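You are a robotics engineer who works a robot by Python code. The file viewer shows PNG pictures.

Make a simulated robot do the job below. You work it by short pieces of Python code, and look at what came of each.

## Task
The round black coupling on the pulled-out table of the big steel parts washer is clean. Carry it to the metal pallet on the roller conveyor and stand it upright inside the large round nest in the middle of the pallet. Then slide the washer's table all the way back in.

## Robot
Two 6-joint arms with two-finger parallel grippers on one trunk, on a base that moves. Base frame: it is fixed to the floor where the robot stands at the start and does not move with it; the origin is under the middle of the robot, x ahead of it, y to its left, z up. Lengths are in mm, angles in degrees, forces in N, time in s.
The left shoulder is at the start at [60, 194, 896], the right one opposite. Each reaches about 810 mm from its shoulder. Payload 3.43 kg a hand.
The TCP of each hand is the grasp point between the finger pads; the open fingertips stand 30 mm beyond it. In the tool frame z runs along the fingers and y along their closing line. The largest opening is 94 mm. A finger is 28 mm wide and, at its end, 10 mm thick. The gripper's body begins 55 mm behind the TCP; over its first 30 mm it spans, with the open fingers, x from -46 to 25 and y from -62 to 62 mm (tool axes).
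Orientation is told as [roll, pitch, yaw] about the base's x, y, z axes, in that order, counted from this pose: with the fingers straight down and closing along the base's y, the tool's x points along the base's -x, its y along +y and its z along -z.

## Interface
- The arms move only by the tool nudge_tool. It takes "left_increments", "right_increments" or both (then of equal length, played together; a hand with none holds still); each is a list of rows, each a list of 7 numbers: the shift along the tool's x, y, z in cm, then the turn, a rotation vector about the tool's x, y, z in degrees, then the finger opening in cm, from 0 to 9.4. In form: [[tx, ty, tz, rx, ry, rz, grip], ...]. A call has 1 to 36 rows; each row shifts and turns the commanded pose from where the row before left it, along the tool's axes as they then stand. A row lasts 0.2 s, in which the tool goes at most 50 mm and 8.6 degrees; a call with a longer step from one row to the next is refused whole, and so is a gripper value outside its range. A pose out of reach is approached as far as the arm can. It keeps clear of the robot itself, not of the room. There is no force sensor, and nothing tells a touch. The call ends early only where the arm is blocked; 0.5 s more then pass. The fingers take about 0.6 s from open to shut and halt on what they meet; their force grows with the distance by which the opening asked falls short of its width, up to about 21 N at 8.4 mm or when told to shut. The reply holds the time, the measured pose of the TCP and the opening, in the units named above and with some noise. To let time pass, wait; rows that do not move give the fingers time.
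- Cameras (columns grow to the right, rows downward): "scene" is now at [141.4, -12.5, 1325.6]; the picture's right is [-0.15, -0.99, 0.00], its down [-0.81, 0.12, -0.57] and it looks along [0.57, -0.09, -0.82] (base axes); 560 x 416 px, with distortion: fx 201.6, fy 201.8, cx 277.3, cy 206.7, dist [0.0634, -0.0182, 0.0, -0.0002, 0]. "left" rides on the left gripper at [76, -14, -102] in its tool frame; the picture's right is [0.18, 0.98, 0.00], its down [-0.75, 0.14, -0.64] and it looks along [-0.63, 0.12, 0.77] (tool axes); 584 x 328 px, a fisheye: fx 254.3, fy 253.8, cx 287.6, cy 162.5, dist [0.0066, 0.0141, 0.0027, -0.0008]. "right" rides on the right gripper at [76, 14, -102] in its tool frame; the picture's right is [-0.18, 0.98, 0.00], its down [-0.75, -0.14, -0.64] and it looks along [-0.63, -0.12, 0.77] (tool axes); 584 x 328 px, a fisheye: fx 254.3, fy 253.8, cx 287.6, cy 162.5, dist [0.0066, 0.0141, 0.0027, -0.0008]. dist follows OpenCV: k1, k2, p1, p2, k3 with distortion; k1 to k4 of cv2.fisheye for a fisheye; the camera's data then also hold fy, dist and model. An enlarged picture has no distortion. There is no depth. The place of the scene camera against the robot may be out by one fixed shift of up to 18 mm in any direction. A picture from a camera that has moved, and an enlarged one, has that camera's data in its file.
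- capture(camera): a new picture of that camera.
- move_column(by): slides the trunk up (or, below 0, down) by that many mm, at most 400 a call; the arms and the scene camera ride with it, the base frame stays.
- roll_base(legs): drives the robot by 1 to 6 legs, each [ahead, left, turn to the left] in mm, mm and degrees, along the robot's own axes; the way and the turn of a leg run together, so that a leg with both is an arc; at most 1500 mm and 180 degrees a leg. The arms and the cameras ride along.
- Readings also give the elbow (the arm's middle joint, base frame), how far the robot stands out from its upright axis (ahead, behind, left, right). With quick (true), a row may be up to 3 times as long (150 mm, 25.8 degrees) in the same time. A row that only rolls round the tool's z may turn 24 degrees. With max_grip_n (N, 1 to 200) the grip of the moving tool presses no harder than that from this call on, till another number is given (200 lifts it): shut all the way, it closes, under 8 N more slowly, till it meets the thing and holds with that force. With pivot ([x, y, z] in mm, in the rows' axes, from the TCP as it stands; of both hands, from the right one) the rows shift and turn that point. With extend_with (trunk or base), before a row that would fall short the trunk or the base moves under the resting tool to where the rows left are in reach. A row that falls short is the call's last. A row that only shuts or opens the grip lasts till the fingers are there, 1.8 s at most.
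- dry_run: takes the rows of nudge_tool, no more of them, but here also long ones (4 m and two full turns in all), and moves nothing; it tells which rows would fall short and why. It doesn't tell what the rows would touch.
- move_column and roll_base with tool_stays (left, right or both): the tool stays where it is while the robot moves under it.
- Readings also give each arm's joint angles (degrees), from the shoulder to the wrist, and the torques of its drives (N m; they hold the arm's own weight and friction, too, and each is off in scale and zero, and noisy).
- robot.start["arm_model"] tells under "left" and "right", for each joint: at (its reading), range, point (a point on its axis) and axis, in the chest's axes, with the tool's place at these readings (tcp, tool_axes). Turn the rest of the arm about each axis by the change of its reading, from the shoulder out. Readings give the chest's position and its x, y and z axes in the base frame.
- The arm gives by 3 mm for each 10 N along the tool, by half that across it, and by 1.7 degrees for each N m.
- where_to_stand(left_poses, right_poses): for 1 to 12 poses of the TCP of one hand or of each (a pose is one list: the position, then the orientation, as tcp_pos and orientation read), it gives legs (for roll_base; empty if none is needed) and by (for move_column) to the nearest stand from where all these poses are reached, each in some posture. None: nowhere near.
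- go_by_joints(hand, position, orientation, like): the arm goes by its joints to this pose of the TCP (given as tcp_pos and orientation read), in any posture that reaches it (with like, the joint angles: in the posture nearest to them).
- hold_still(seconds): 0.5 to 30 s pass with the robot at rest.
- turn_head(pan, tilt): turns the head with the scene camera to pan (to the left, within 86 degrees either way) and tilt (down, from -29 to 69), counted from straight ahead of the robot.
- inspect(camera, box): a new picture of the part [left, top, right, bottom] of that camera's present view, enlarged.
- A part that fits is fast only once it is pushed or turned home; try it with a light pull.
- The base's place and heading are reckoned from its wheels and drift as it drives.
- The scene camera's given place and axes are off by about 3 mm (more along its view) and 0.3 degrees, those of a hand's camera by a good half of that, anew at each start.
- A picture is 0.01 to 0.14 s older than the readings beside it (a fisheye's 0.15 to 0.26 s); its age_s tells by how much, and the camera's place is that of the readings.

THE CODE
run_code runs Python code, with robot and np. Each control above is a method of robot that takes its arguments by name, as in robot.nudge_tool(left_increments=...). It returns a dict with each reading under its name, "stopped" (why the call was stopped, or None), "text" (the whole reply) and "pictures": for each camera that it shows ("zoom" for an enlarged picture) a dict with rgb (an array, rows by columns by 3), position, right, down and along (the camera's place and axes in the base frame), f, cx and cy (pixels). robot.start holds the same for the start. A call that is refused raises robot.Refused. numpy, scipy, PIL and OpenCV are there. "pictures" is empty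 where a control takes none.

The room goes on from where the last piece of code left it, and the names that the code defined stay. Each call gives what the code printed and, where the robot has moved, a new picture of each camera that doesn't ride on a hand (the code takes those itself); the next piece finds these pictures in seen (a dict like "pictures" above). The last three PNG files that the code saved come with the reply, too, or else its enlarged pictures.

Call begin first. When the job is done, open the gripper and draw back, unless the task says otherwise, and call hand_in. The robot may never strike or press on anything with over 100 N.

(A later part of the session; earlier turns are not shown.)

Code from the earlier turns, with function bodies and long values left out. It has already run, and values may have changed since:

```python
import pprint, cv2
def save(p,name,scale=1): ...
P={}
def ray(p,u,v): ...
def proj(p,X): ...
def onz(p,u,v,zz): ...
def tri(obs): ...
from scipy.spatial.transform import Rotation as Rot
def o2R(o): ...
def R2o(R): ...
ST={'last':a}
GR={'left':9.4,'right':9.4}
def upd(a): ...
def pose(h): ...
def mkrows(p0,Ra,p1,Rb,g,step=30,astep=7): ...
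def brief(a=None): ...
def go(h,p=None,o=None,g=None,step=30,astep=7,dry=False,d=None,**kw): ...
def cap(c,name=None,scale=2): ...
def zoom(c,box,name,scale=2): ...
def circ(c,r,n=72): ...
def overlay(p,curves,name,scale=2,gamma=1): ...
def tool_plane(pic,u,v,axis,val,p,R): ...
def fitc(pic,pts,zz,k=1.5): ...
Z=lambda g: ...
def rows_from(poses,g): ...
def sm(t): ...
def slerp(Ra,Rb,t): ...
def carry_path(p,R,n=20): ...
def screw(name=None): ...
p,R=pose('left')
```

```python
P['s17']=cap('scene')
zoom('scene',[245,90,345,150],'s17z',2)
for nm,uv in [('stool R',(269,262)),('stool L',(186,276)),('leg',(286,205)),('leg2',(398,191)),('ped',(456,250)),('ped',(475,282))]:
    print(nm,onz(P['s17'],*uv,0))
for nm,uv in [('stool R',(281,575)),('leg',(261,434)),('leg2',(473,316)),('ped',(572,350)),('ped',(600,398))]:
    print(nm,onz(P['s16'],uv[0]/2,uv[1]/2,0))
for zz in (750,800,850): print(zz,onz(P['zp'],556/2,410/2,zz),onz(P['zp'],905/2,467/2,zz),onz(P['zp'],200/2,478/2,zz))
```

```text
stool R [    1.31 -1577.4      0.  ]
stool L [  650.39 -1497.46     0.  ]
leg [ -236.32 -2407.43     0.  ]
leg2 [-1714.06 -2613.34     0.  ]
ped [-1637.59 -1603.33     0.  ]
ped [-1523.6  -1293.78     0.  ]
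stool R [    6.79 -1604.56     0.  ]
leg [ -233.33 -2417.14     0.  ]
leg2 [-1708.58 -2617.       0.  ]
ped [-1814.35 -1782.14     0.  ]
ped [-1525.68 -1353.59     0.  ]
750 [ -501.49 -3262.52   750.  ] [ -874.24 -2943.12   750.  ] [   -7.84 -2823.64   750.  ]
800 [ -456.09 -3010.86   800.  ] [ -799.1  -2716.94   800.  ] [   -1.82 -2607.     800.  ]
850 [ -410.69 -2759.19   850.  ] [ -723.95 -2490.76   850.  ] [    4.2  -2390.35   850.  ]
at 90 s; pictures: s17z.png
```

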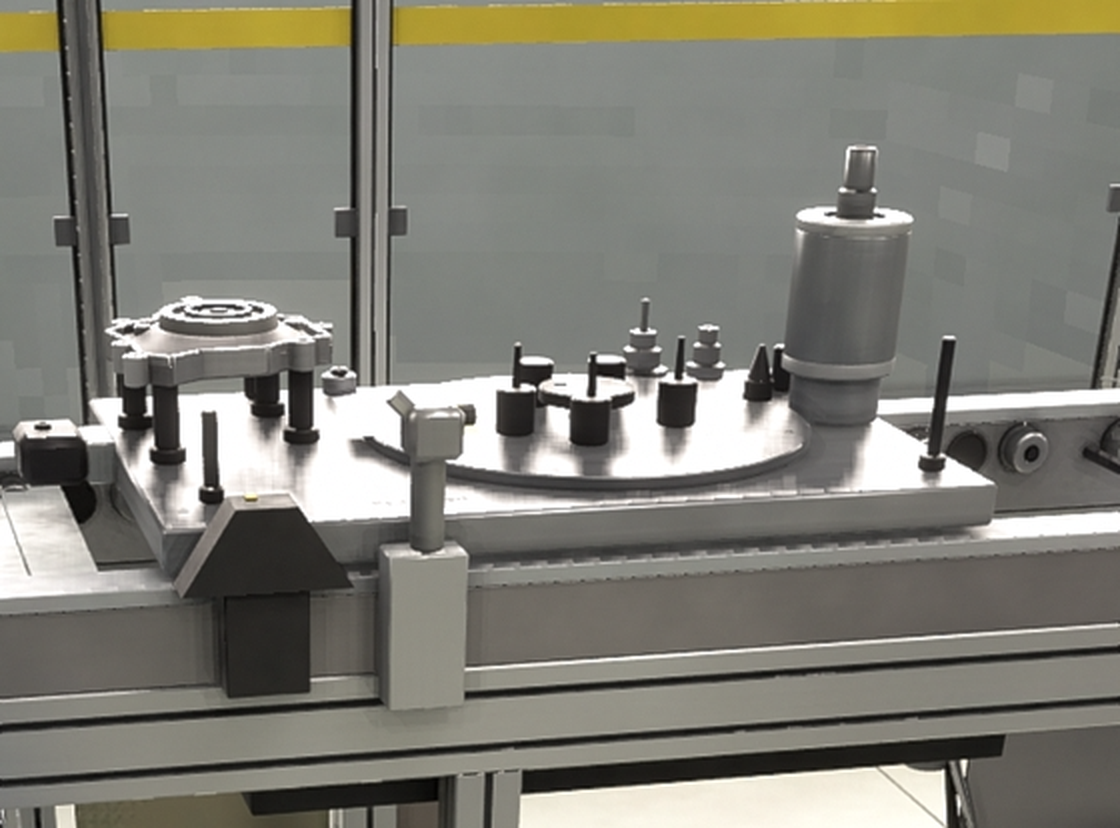

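```python
def base(): return np.array(ST['last']['robot x, y, heading'],float)
def leg_to(x,y):
    b=base(); h=np.radians(b[2]); d=np.array([x,y])-b[:2]
    return [float(d@[np.cos(h),np.sin(h)]),float(d@[-np.sin(h),np.cos(h)]),0]
def turn_to(hd):
    return upd(robot.roll_base(legs=[[0,0,float(hd-base()[2])]]))
a=upd(robot.move_column(by=200)); brief(); screw()
a=upd(robot.roll_base(legs=[leg_to(-700,-1050)])); screw()
a=turn_to(-82)
a=upd(robot.roll_base(legs=[leg_to(-669,-1709)])); brief(); screw('l18z')
a=upd(robot.turn_head(pan=5,tilt=42)); cap('scene','s18')
print(proj(P['s18'],[-400,-2730,850]))
```

```text
left [52.7, -681.1, 1030.8] [-90.0, 0.1, -88.8] w 77.6 q [9.1, 41.4, 0.0, 123.9, 76.5, 72.8, -74.8] tq [-7.44, -18.48, 0.09, -1.87, 0.8, 3.65, 0.01] el [330.5, -572.5, 1286.7]
right [-181.0, -603.7, 1077.9] [0.0, 0.3, -89.6] w 94.3 q [-10.9, -3.5, 0.0, 129.3, -22.6, 60.4, 23.6] tq [-2.17, -5.26, -0.04, -4.91, 0.06, 0.01, 0.0] el [-274.0, -359.3, 1395.3]
base [27.3, -281.8, -89.2] chest [25.4, -282.3, 1095.2] out [446.0, 315.0, 369.0, 366.0] t 93.0
screw shift px 0 -4 score 0.58
screw shift px 0 -4 score 0.55
left [-583.4, -2107.4, 1030.2] [-90.1, 0.2, -81.7] w 77.6 q [9.1, 41.5, 0.0, 123.9, 76.6, 72.8, -74.9] tq [-6.88, -18.24, 0.2, -2.2, 0.71, 3.72, 0.09] el [-321.2, -1959.4, 1284.1]
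right [-826.9, -2057.7, 1078.6] [0.1, 0.3, -82.3] w 94.3 q [-11.0, -3.6, 0.0, 129.3, -22.6, 60.5, 23.6] tq [-1.74, -4.51, 0.03, -5.0, 0.06, 0.04, 0.0] el [-952.9, -1828.6, 1394.2]
base [-660.9, -1712.3, -82.2] chest [-662.6, -1713.9, 1094.0] out [446.0, 314.0, 369.0, 366.0] t 114.7
screw shift px 0 -4 score 0.58
[[270.98 191.89]]
at 116 s; pictures: scene, l18z.png, s18.png
```

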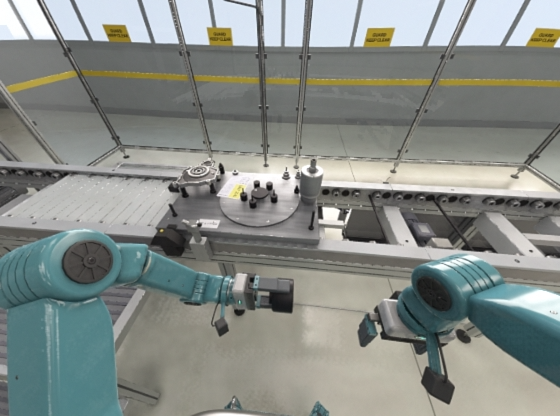

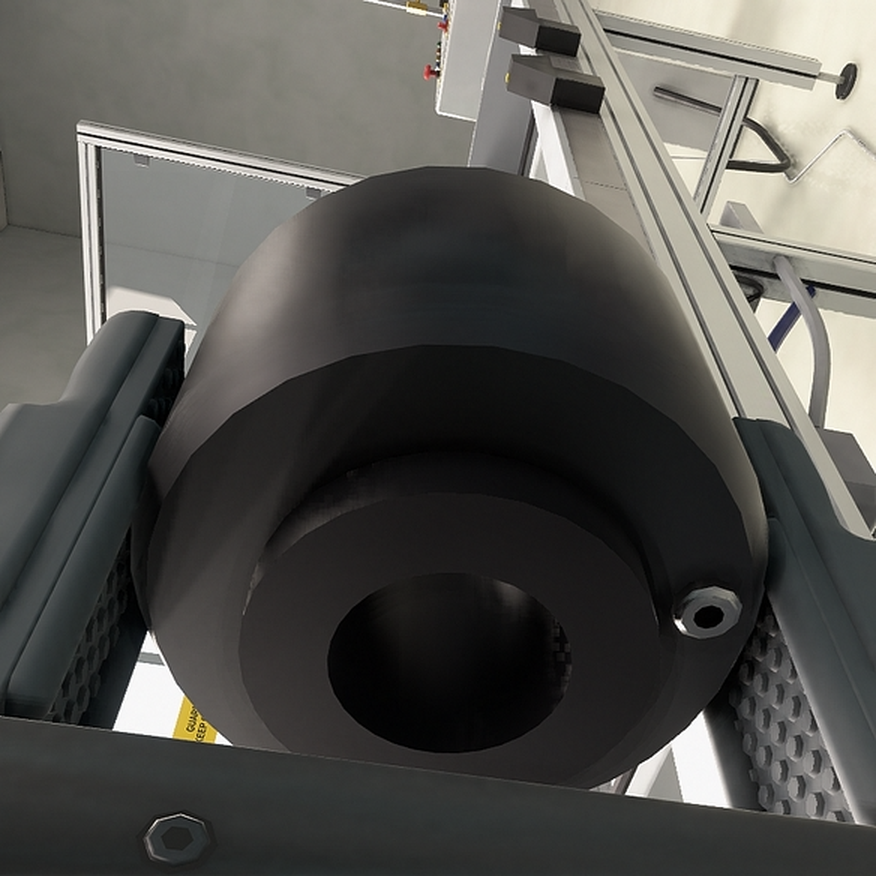

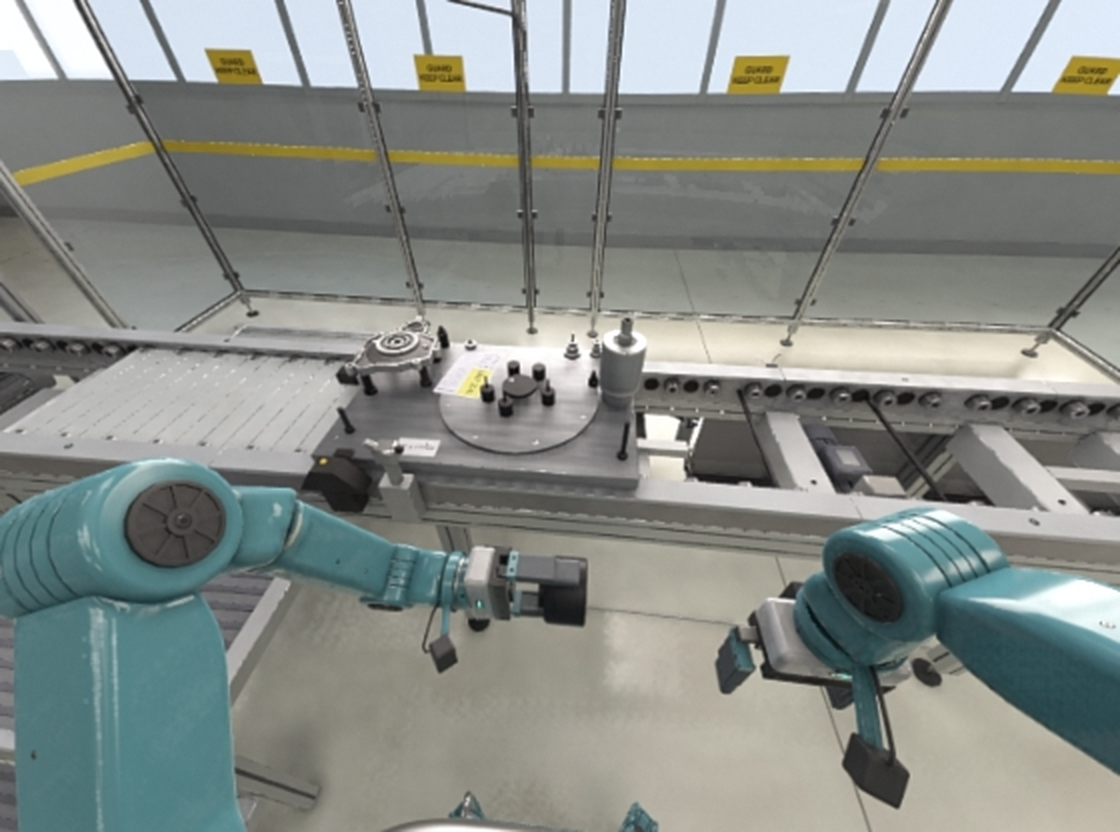

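```python
zoom('scene',[165,145,335,260],'s18z',2)
zoom('scene',[210,160,305,232],'s18zz',2)
```

```text
at 116 s; pictures: s18z.png, s18zz.png
```

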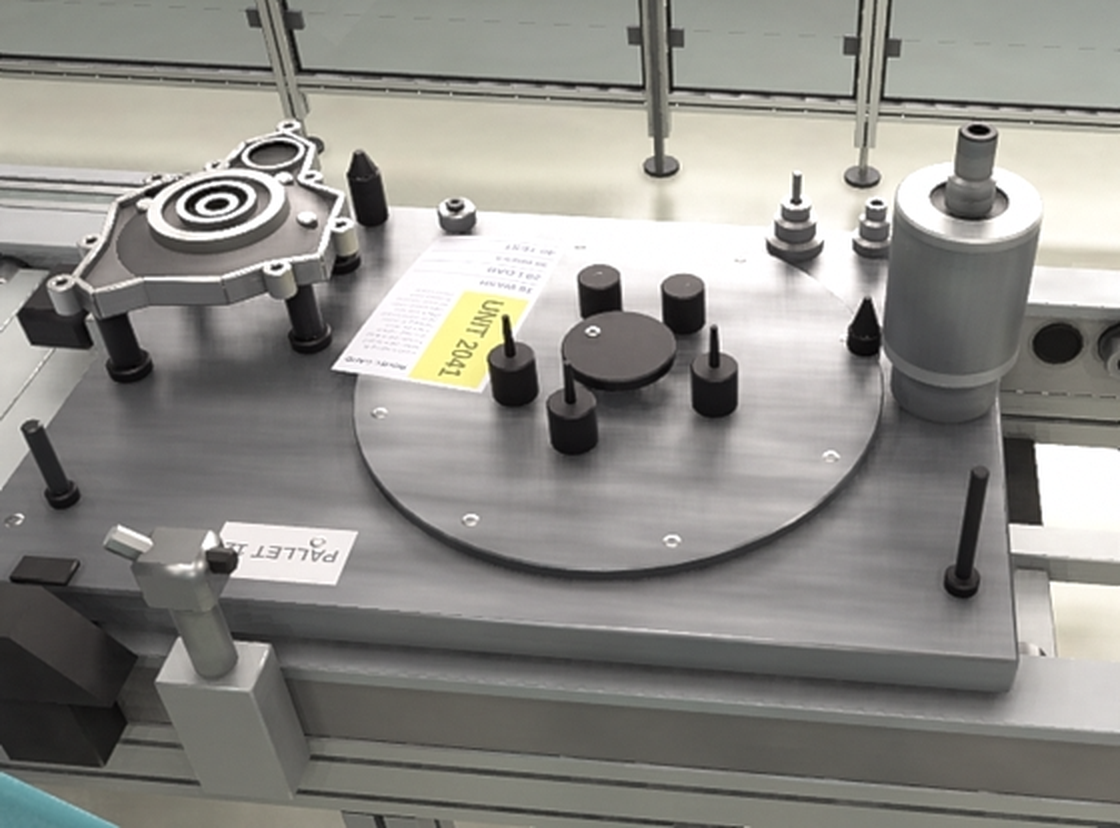

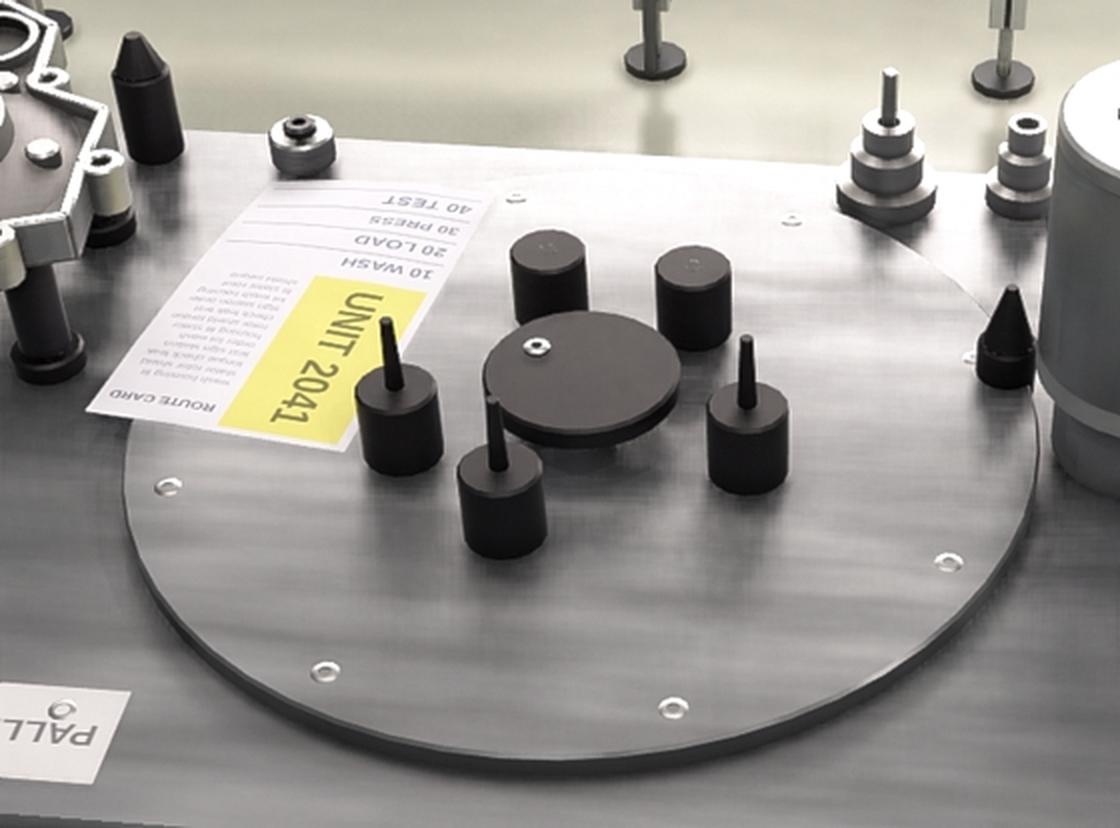

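```python
hd=np.radians(-82.2); W=np.array([np.cos(hd),np.sin(hd),0]); U=np.array([-np.sin(hd),np.cos(hd),0])
def uw(X): X=np.array(X,float); return np.array([X@U,X@W,X[2]]).round(1)
def xyz(u,w,z): return U*u+W*w+np.array([0,0,z])
a=go('right',xyz(-1010,2050,1120),Rot.from_euler('z',-82.2,degrees=True).as_matrix()@o2R([15,-45,0]))
a=upd(robot.hold_still(seconds=0.5))
cap('right','r19')
print('base',uw([*base()[:2],0]))
for nm,A,B in [('corner',(994,482),(1017,660)),('pin top',(947,338),(980,470)),('rotor top',(861,148),(978,130)),('front pin',(593,353),(569,364))]:
    X,e=tri([(P['s17z'],A[0]/2,A[1]/2),(P['s18z'],B[0]/2,B[1]/2)]); print(nm,X,uw(X),e)
print(proj(P['r19'],[onz(P['s18z'],618/2,345/2,870)]))
```

```text
right [-722.8, -2169.9, 1118.3] [15.2, -45.2, -82.3] w 94.3 tq [-1.67, -5.65, 0.1, -5.14, -0.18, -0.59, -0.06]
base [-887.2 1606.9    0. ]
corner [ -683.  -2441.1   864.2] [-1008.   2325.8   864.2] [4.3, 4.3]
pin top [ -642.4 -2499.9   968.2] [-975.7 2389.6  968.2] [3.4, 3.4]
rotor top [ -607.5 -2712.1  1086.6] [-970.  2604.6 1086.6] [3.6, 3.6]
front pin [ -349.2 -2568.8   946.9] [-694.6 2497.6  946.9] [3.0, 3.0]
[[345.87  76.08]]
at 118 s; pictures: scene, r19.png
```

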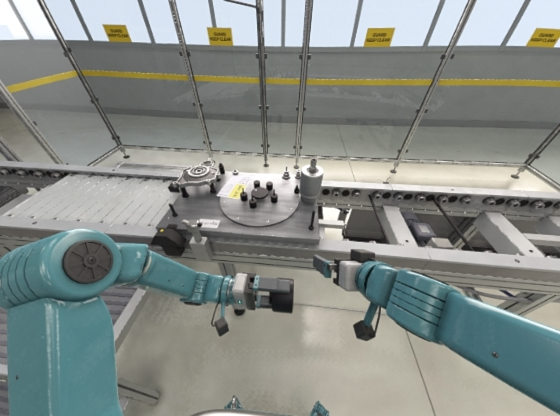

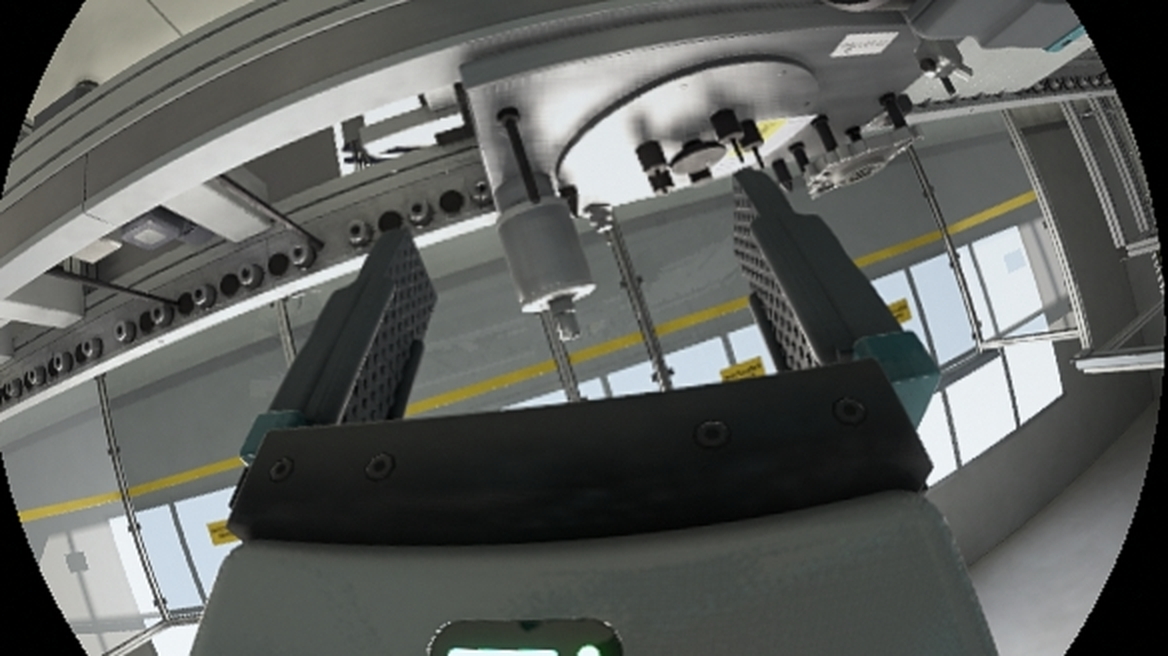

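```python
zoom('right',[300,35,400,115],'r19z',2)
for nm,A,B in [('corner',(466,88),(1017,660)),('pin top',(534,200),(980,470)),('rotor top',(571,335),(978,130))]:
    X,e=tri([(P['r19'],A[0]/2,A[1]/2),(P['s18z'],B[0]/2,B[1]/2)]); print(nm,X,uw(X),e)
```

```text
corner [ -688.3 -2448.3   853.4] [-1014.2  2332.2   853.4] [0.9, 0.9]
pin top [ -646.6 -2507.3   960.1] [-980.9 2396.3  960.1] [1.3, 1.3]
rotor top [ -610.5 -2717.1  1081.5] [-973.6 2609.1 1081.5] [0.3, 0.3]
at 118 s; pictures: r19z.png
```

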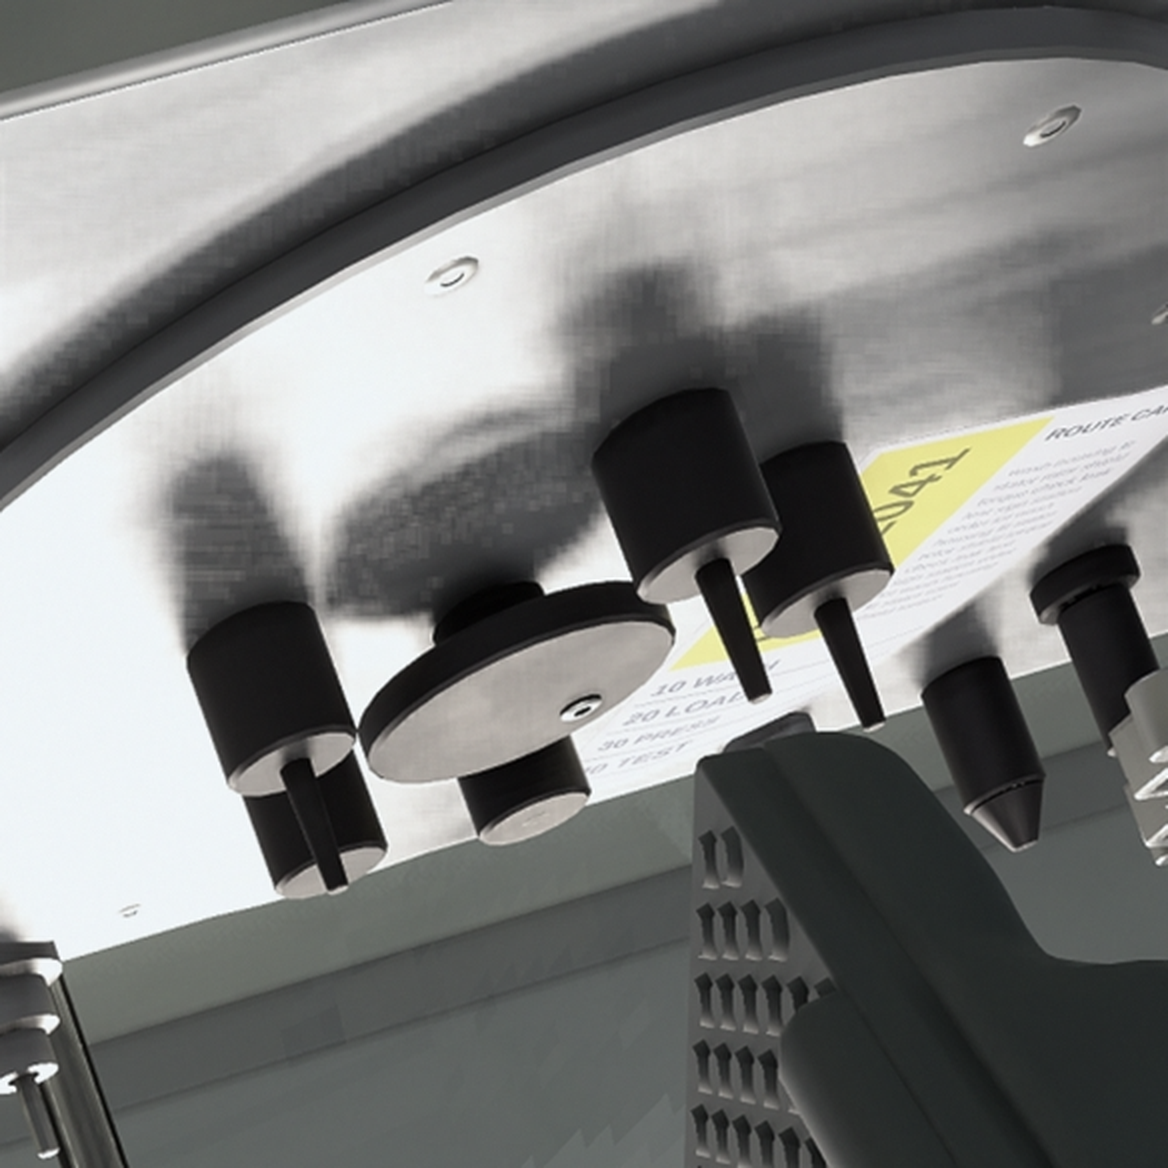

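```python
F={}
for nm,A,B in [('screw',(581,708),(536,346)),('pinF',(760,697),(492,399)),('pinL',(875,726),(387,319)),('pinR',(337,889),(747,338)),('postBL',(534,819),(547,248)),('plate screw',(453,276),(673,708)),('plate screw2',(1052,126),(325,672)),('pad c',(518,700),(582,370))]:
    X,e=tri([(P['r19z'],A[0]/2,A[1]/2),(P['s18zz'],B[0]/2,B[1]/2)]); F[nm]=X; print(nm,X,uw(X),e)
zt=F['pad c'][2]
print('pad',fitc(P['s18zz'],[(484,372),(582,310),(680,372),(582,432)],zt,2))
zp=F['plate screw'][2]
print('plate',fitc(P['s18zz'],[(124,470),(1039,450),(585,758),(250,668),(900,675)],zp,2))
for uv in [(330,622),(1100,683),(1100,745),(1100,825)]:
    print([uw(onz(P['s18z'],uv[0]/2,uv[1]/2,zz)) for zz in (820,760,700)])
print('lever',uw(tri([(P['s17z'],400/2,402/2),(P['s18z'],120/2,537/2)])[0]),'box',uw(tri([(P['s17z'],464/2,706/2),(P['s18z'],289/2,795/2)])[0]))
```

```text
screw [ -336.1 -2664.6   900.7] [-694.6 2594.3  900.7] [1.6, 1.6]
pinF [ -348.9 -2573.4   943.5] [-694.9 2502.2  943.5] [1.6, 1.6]
pinL [ -287.9 -2614.6   944.3] [-640.1 2551.3  944.3] [1.4, 1.4]
pinR [ -442.2 -2636.2   944.1] [-795.9 2551.8  944.1] [1.6, 1.6]
postBL [ -321.3 -2730.7   907.2] [-688.9 2661.8  907.2] [1.6, 1.6]
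plate screw [ -446.6 -2488.    869.5] [-780.1 2404.4  869.5] [1.8, 1.8]
plate screw2 [ -302.7 -2477.1   868.7] [-636.1 2413.1  868.7] [1.9, 1.9]
pad c [ -360.1 -2655.8   897.7] [-717.2 2582.4  897.7] [1.4, 1.4]
pad (array([ -359.4 , -2654.87,    44.39]), np.float64(0.25355017274173264))
plate (array([ -362.81, -2650.98,   206.65]), np.float64(3.667701435683796))
[array([-543.7, 2350.6,  820. ]), array([-515.7, 2399.2,  760. ]), array([-487.7, 2447.8,  700. ])]
[array([-1073.8,  2344.4,   820. ]), array([-1089.8,  2392.5,   760. ]), array([-1105.8,  2440.5,   700. ])]
[array([-1068.3,  2294.1,   820. ]), array([-1083.8,  2338. ,   760. ]), array([-1099.3,  2382. ,   700. ])]
[array([-1061.8,  2235. ,   820. ]), array([-1076.8,  2274. ,   760. ]), array([-1091.8,  2313.1,   700. ])]
lever [-468.3 2284.9  964.1] box [-522.  2269.   725.3]
at 118 s; pictures: none, as the robot has not moved
```

```python
Rb=Rot.from_euler('z',-82.2,degrees=True).as_matrix()
a=go('right',xyz(-1080,2000,1130),Rb@o2R([25,-25,0]))
a=go('left',d=[0,0,40],step=12)
a=upd(robot.roll_base(legs=[[360,0,0]])); brief(); screw()
a=upd(robot.turn_head(pan=12,tilt=55)); cap('scene','s20')
print(uw([*base()[:2],0]), proj(P['s20'],F['pad c']))
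cap('right','r20'); print(proj(P['r20'],F['pad c']))
```

```text
right [-796.1, -2127.2, 1132.3] [24.9, -24.8, -82.1] w 94.3 tq [-2.16, -4.58, 0.14, -5.54, 0.35, -0.46, 0.04]
left [-585.1, -2104.8, 1071.0] [-90.0, 0.2, -81.7] w 77.6 tq [-5.97, -17.09, 0.22, -3.25, 1.07, 3.57, 0.0]
left [-535.1, -2453.7, 1069.5] [-90.0, 0.3, -81.7] w 77.6 q [6.7, 34.8, 0.0, 125.3, 77.2, 73.3, -69.3] tq [-6.75, -17.8, -0.1, -3.24, 1.08, 3.41, 0.09] el [-277.0, -2291.6, 1310.5]
right [-745.6, -2475.8, 1131.6] [24.9, -24.7, -82.3] w 94.3 q [1.3, -8.4, 0.0, 126.0, 10.8, 40.6, -17.6] tq [-1.55, -5.26, 0.1, -5.28, 0.43, -0.41, -0.03] el [-908.7, -2149.8, 1394.6]
base [-612.5, -2060.1, -82.2] chest [-610.7, -2062.7, 1094.3] out [445.0, 312.0, 365.0, 366.0] t 126.8
screw shift px 0 -4 score 0.59
[-886.5 1958.2    0. ] [[265.16 193.31]]
[[383.18  60.33]]
at 128 s; pictures: scene, s20.png, r20.png
```

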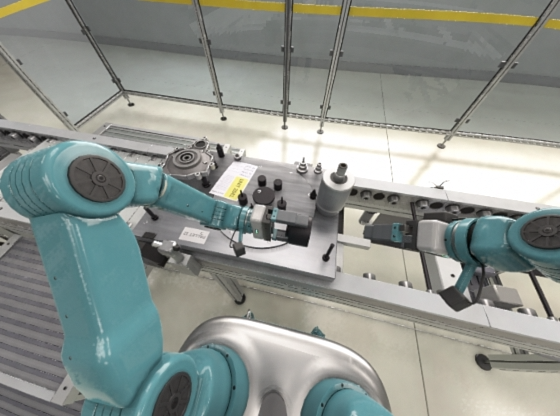

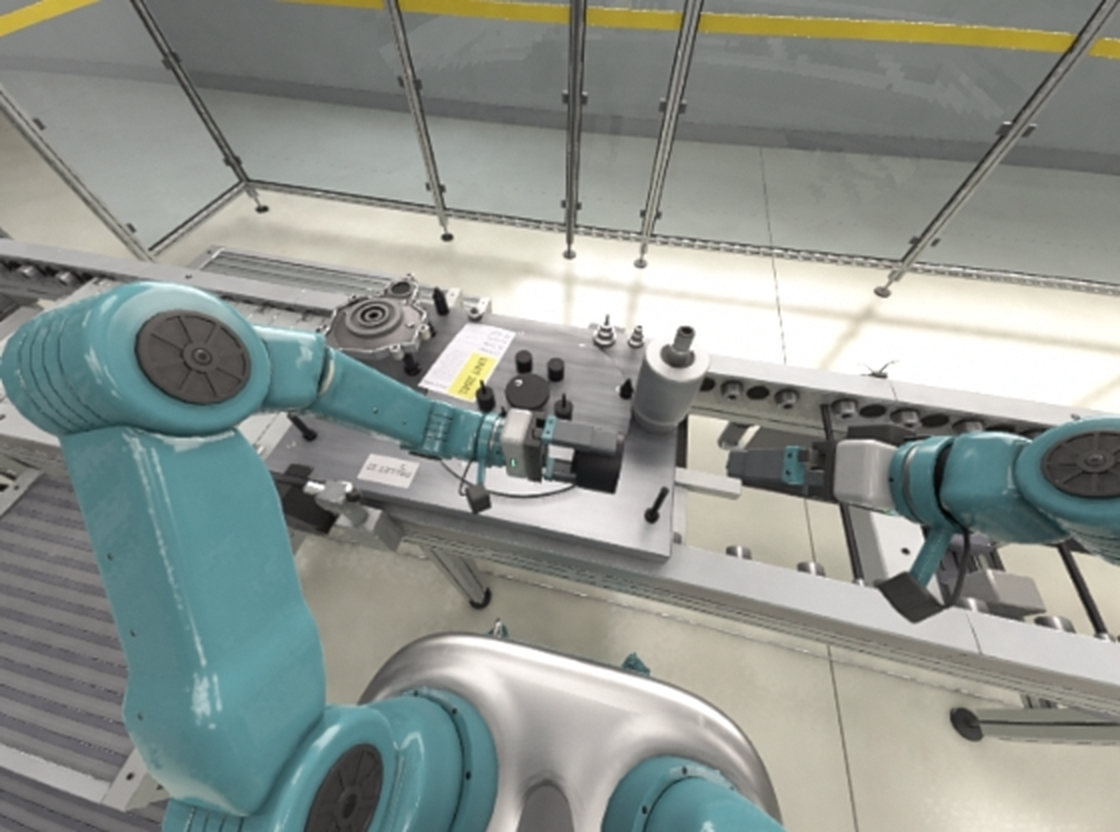

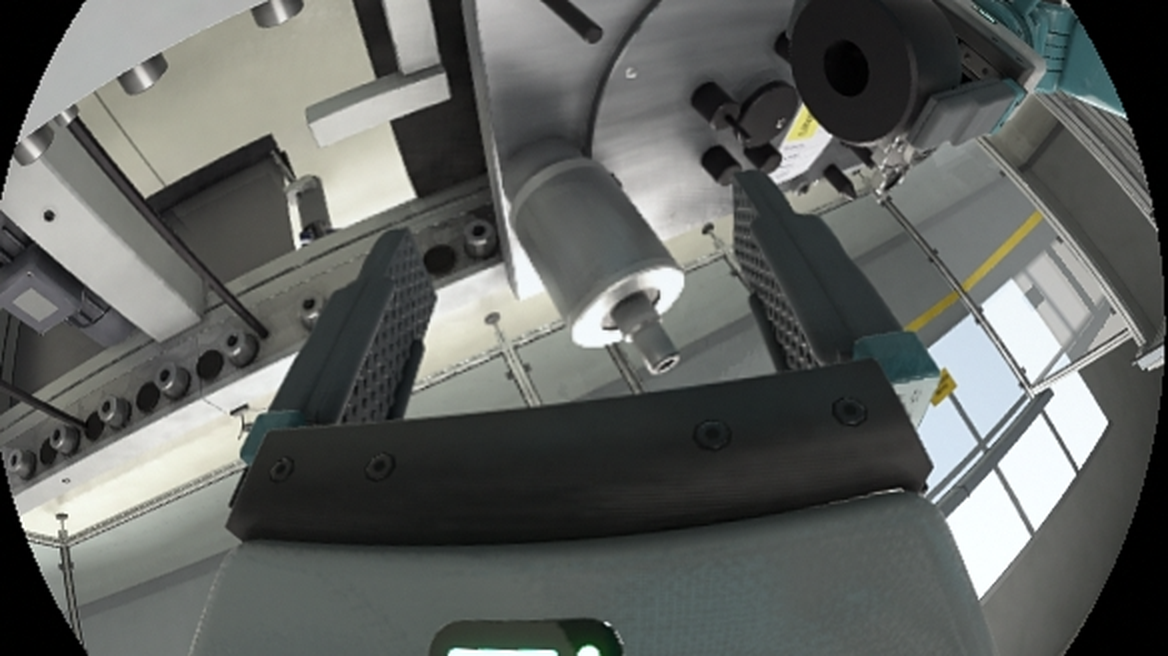

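```python
zoom('scene',[230,168,300,221],'s20z',2)
zoom('right',[340,5,480,105],'r20z',2)
```

```text
at 128 s; pictures: s20z.png, r20z.png
```

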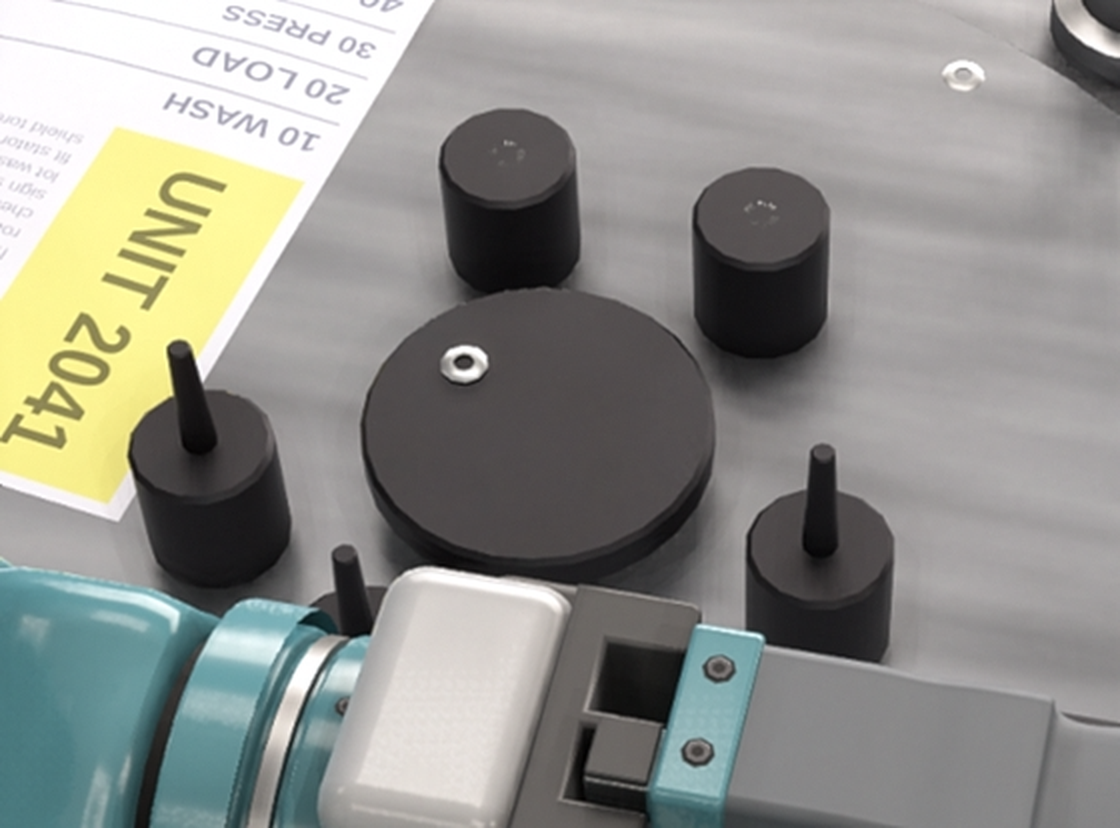

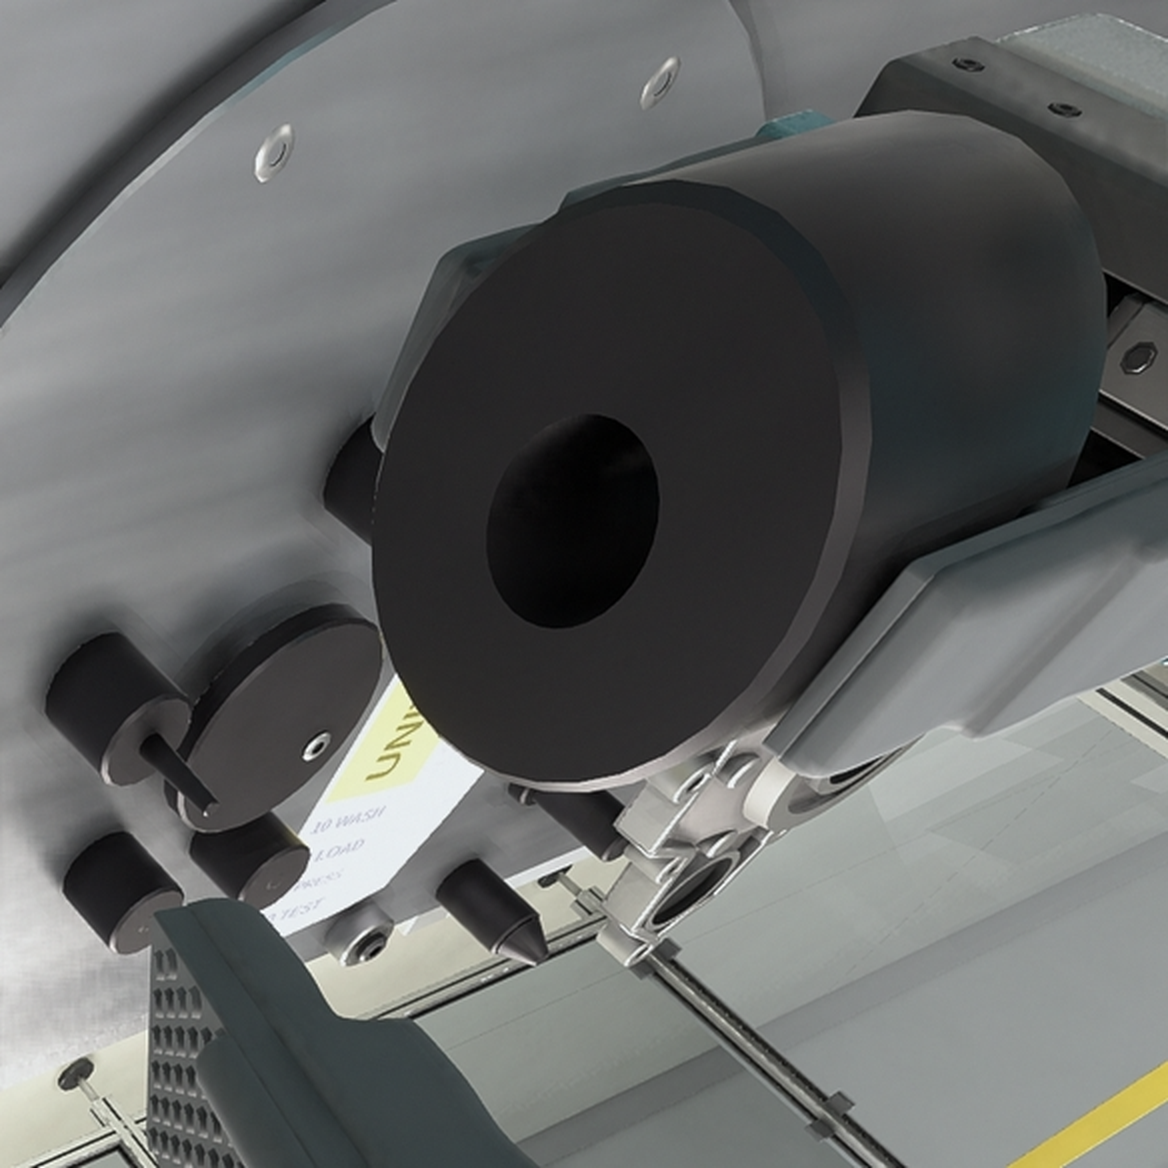

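```python
G={}
for nm,A,B in [('screw',(317,745),(464,362)),('pinR',(210,811),(822,452)),('postBL',(277,879),(508,154))]:
    X,e=tri([(P['r20z'],A[0]/2,A[1]/2),(P['s20z'],B[0]/2,B[1]/2)]); G[nm]=X; print(nm,X,uw(X),e, uw(F[nm]))
zt=G['screw'][2]-2
c1=fitc(P['s20z'],[(362,430),(540,288),(715,425),(535,563),(410,527),(660,525)],zt,2); print('pad',c1,uw([*c1[0][:2],zt]))
c2=fitc(P['r20z'],[(383,650),(300,625),(210,831),(300,790),(178,795),(215,700)],zt,2); print('pad',c2,uw([*c2[0][:2],zt]))
p,R=pose('left')
for zt_ in (36,39,42): print(tool_plane(P['r20z'],573/2,521/2,2,zt_,p,R))
print(tool_plane(P['s14z'],607/1.5,330/1.5,0,0,np.array([590.6,-0.5,831.6]),o2R([-89.9,0.4,7.8])))
RH=Rb@o2R([-90,0,0])
r=go('left',xyz(-640,2480,1080),RH,dry=True)
r=go('left',xyz(-717,2582,937),Rb@o2R([0,0,0]),dry=True)
```

```text
screw [ -333.6 -2658.3   899.3] [-691.3 2588.4  899.3] [1.8, 1.8] [-694.6 2594.3  900.7]
pinR [ -439.2 -2631.3   942.4] [-792.2 2547.3  942.4] [2.8, 2.8] [-795.9 2551.8  944.1]
postBL [ -320.2 -2721.5   907.1] [-686.6 2652.9  907.1] [1.3, 1.3] [-688.9 2661.8  907.2]
pad (array([ -358.08, -2646.03,    44.4 ]), np.float64(0.6676104013997062)) [-713.9 2572.9  897.3]
pad (array([ -358.07, -2649.68,    46.39]), np.float64(2.8513765696199513)) [-714.4 2576.6  897.3]
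[ 1.79  0.35 36.  ]
[ 3.54 -1.39 39.  ]
[ 5.29 -3.13 42.  ]
[ 0.   -7.34 33.84]
every row is in reach
every row is in reach
at 128 s; pictures: scene
```

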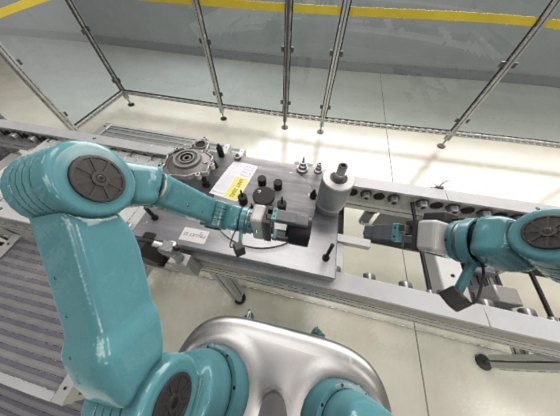

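```python
def smooth_go(h,p1,R1,n,**kw):
    p,R=pose(h); p1=np.array(p1,float)
    ps=[(p+(p1-p)*sm(i/n),slerp(R,R1,sm(i/n))) for i in range(n+1)]
    a=upd(robot.nudge_tool(**{h+'_increments':rows_from(ps,GR[h])},**kw))
    print(h,uw(a[h+'_tcp_pos']),a[h+'_orientation'],'w',a[h+'_gripper_width'],'tq',a[h+'_joint torques'],'q',a[h+'_joint angles'])
    return a
a=smooth_go('left',xyz(-700,2540,1090),RH,14)
a=upd(robot.hold_still(seconds=0.6)); screw()
PAD=xyz(-714,2575,897.5)
cap('left','l21'); q=proj(P['l21'],PAD)[0]; print(q)
zoom('left',[int(q[0]-50),int(q[1]-50),int(q[0]+50),int(q[1]+50)],'l21z',1.5)
overlay(P['l21z'],[circ(PAD,44.4),[G['screw']],[G['pinR']],[G['postBL']]],'o1.png',1.5,0.7)
```

```text
left [-700.  2538.4 1092.1] [-90.0, -0.3, -82.2] w 77.6 tq [-9.29, -26.6, -0.02, -6.58, 2.6, 1.92, 0.04] q [19.7, 54.7, 0.0, 61.1, 63.2, 97.7, -31.5]
screw shift px 0 -4 score 0.59
[486.61 205.02]
at 132 s; pictures: scene, l21.png, l21z.png, o1.png
```

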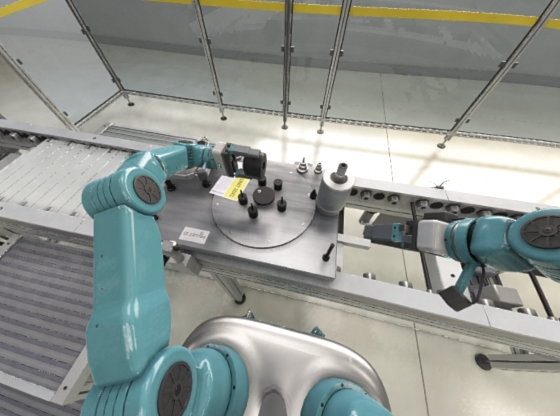

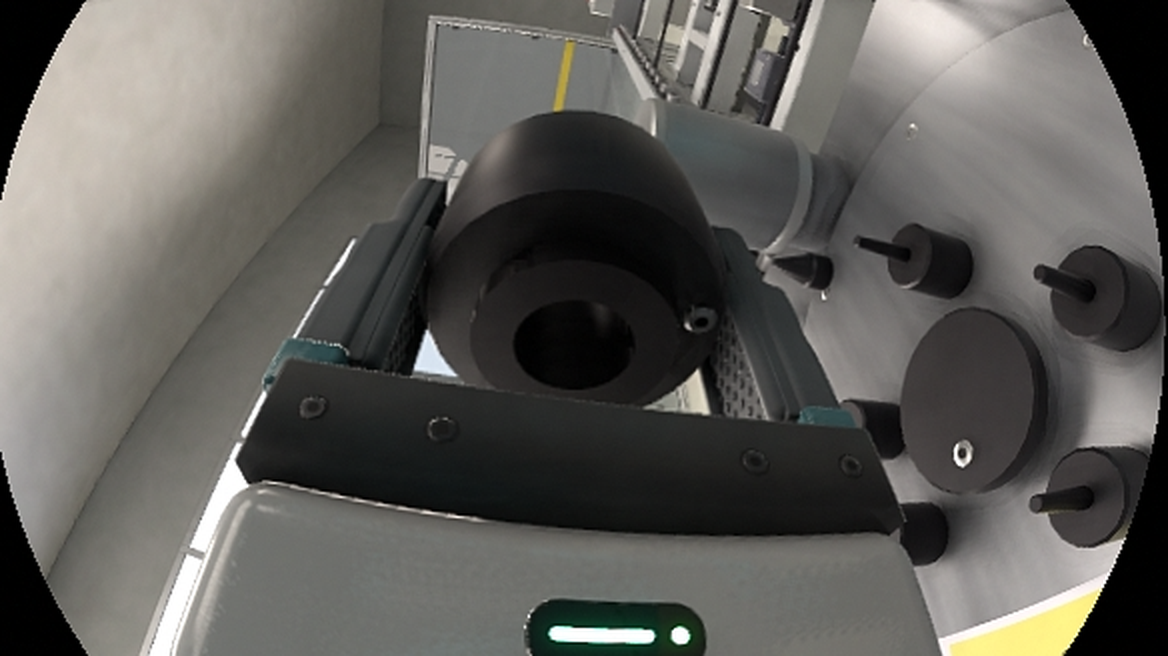

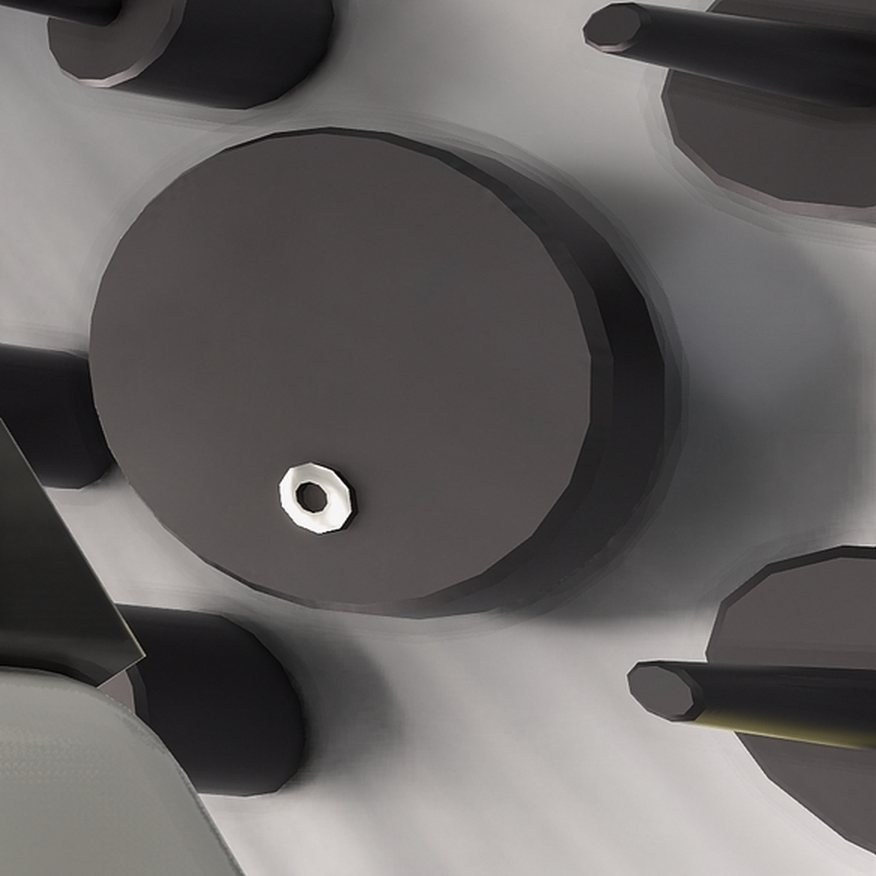

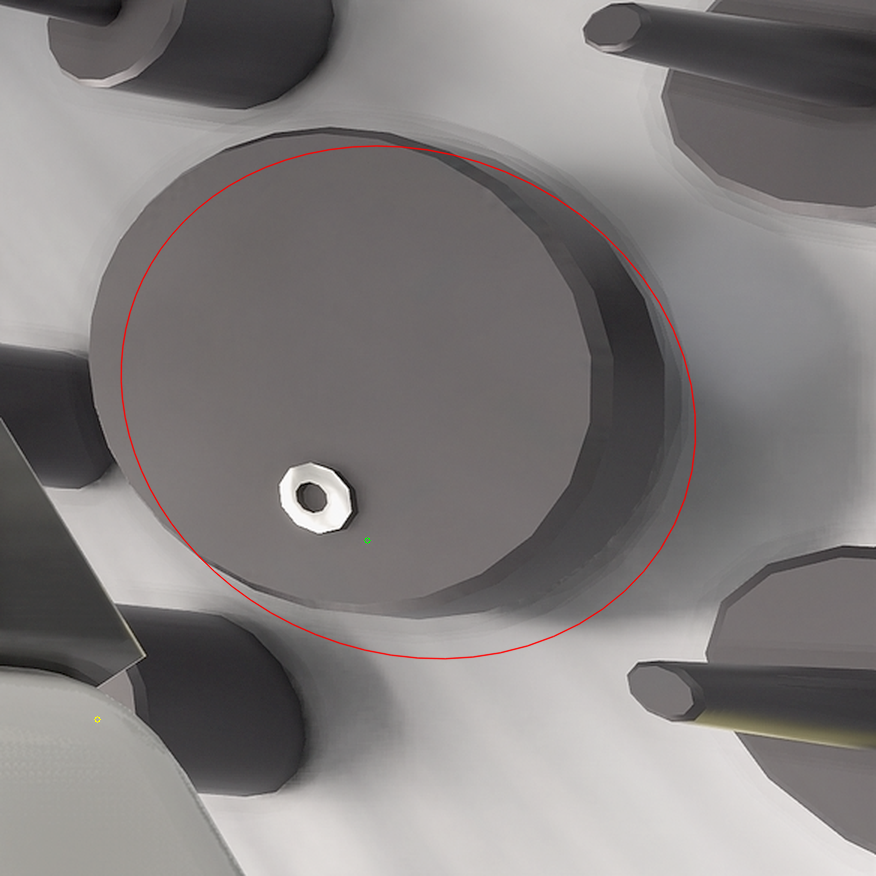

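```python
zoom('scene',[230,168,300,221],'s21z',2)
zoom('right',[345,20,425,100],'r21z',1.5)
S=(P['s20z'],464/2,362/2); Rr=(P['r20z'],317/2,745/2); L=(P['l21z'],312/1.5,497/1.5)
for o in ([S,Rr],[S,L],[Rr,L],[S,Rr,L]):
    X,e=tri(o); print('screw',uw(X),e)
S=(P['s20z'],822/2,452/2); Rr=(P['r20z'],210/2,811/2); L=(P['l21'],860/2,241/2)
for o in ([S,Rr],[S,L],[Rr,L],[S,Rr,L]):
    X,e=tri(o); print('pinR',uw(X),e)
S=(P['s20z'],180/2,348/2); L=(P['l21z'],662/1.5,690/1.5); X,e=tri([S,L]); print('pinL',uw(X),e)
S=(P['s20z'],344/2,553/2); L=(P['l21z'],613/1.5,28/1.5); X,e=tri([S,L]); print('pinF',uw(X),e)
for zz in (902,897,892):
    c=fitc(P['l21z'],[(90,350),(325,128),(612,380),(360,612),(180,545),(520,195)],zz); print(uw([*c[0][:2],zz]),c[0][2],c[1])
```

```text
screw [-691.3 2588.4  899.3] [1.8, 1.8]
screw [-694.2 2580.6  911.1] [2.7, 2.7]
screw [-697.8 2586.   905.1] [1.2, 1.2]
screw [-695.6 2584.7  905.1] [4.0, 1.9, 3.1]
pinR [-792.2 2547.3  942.4] [2.8, 2.8]
pinR [-792.2 2543.3  946.9] [2.1, 2.1]
pinR [-795.8 2546.6  945.8] [0.3, 0.3]
pinR [-793.9 2545.3  945.3] [3.6, 2.4, 1.4]
pinL [-641.  2537.6  954.5] [3.1, 3.1]
pinF [-694.2 2492.6  949.8] [4.0, 4.0]
[-720.1 2575.4  902. ] 43.49801104587104 0.44055063443852305
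[-723.1 2578.2  897. ] 44.574161739638775 0.45144995818472466
[-726.2 2581.   892. ] 45.65031243346239 0.4623492820556194
at 132 s; pictures: s21z.png, r21z.png
```

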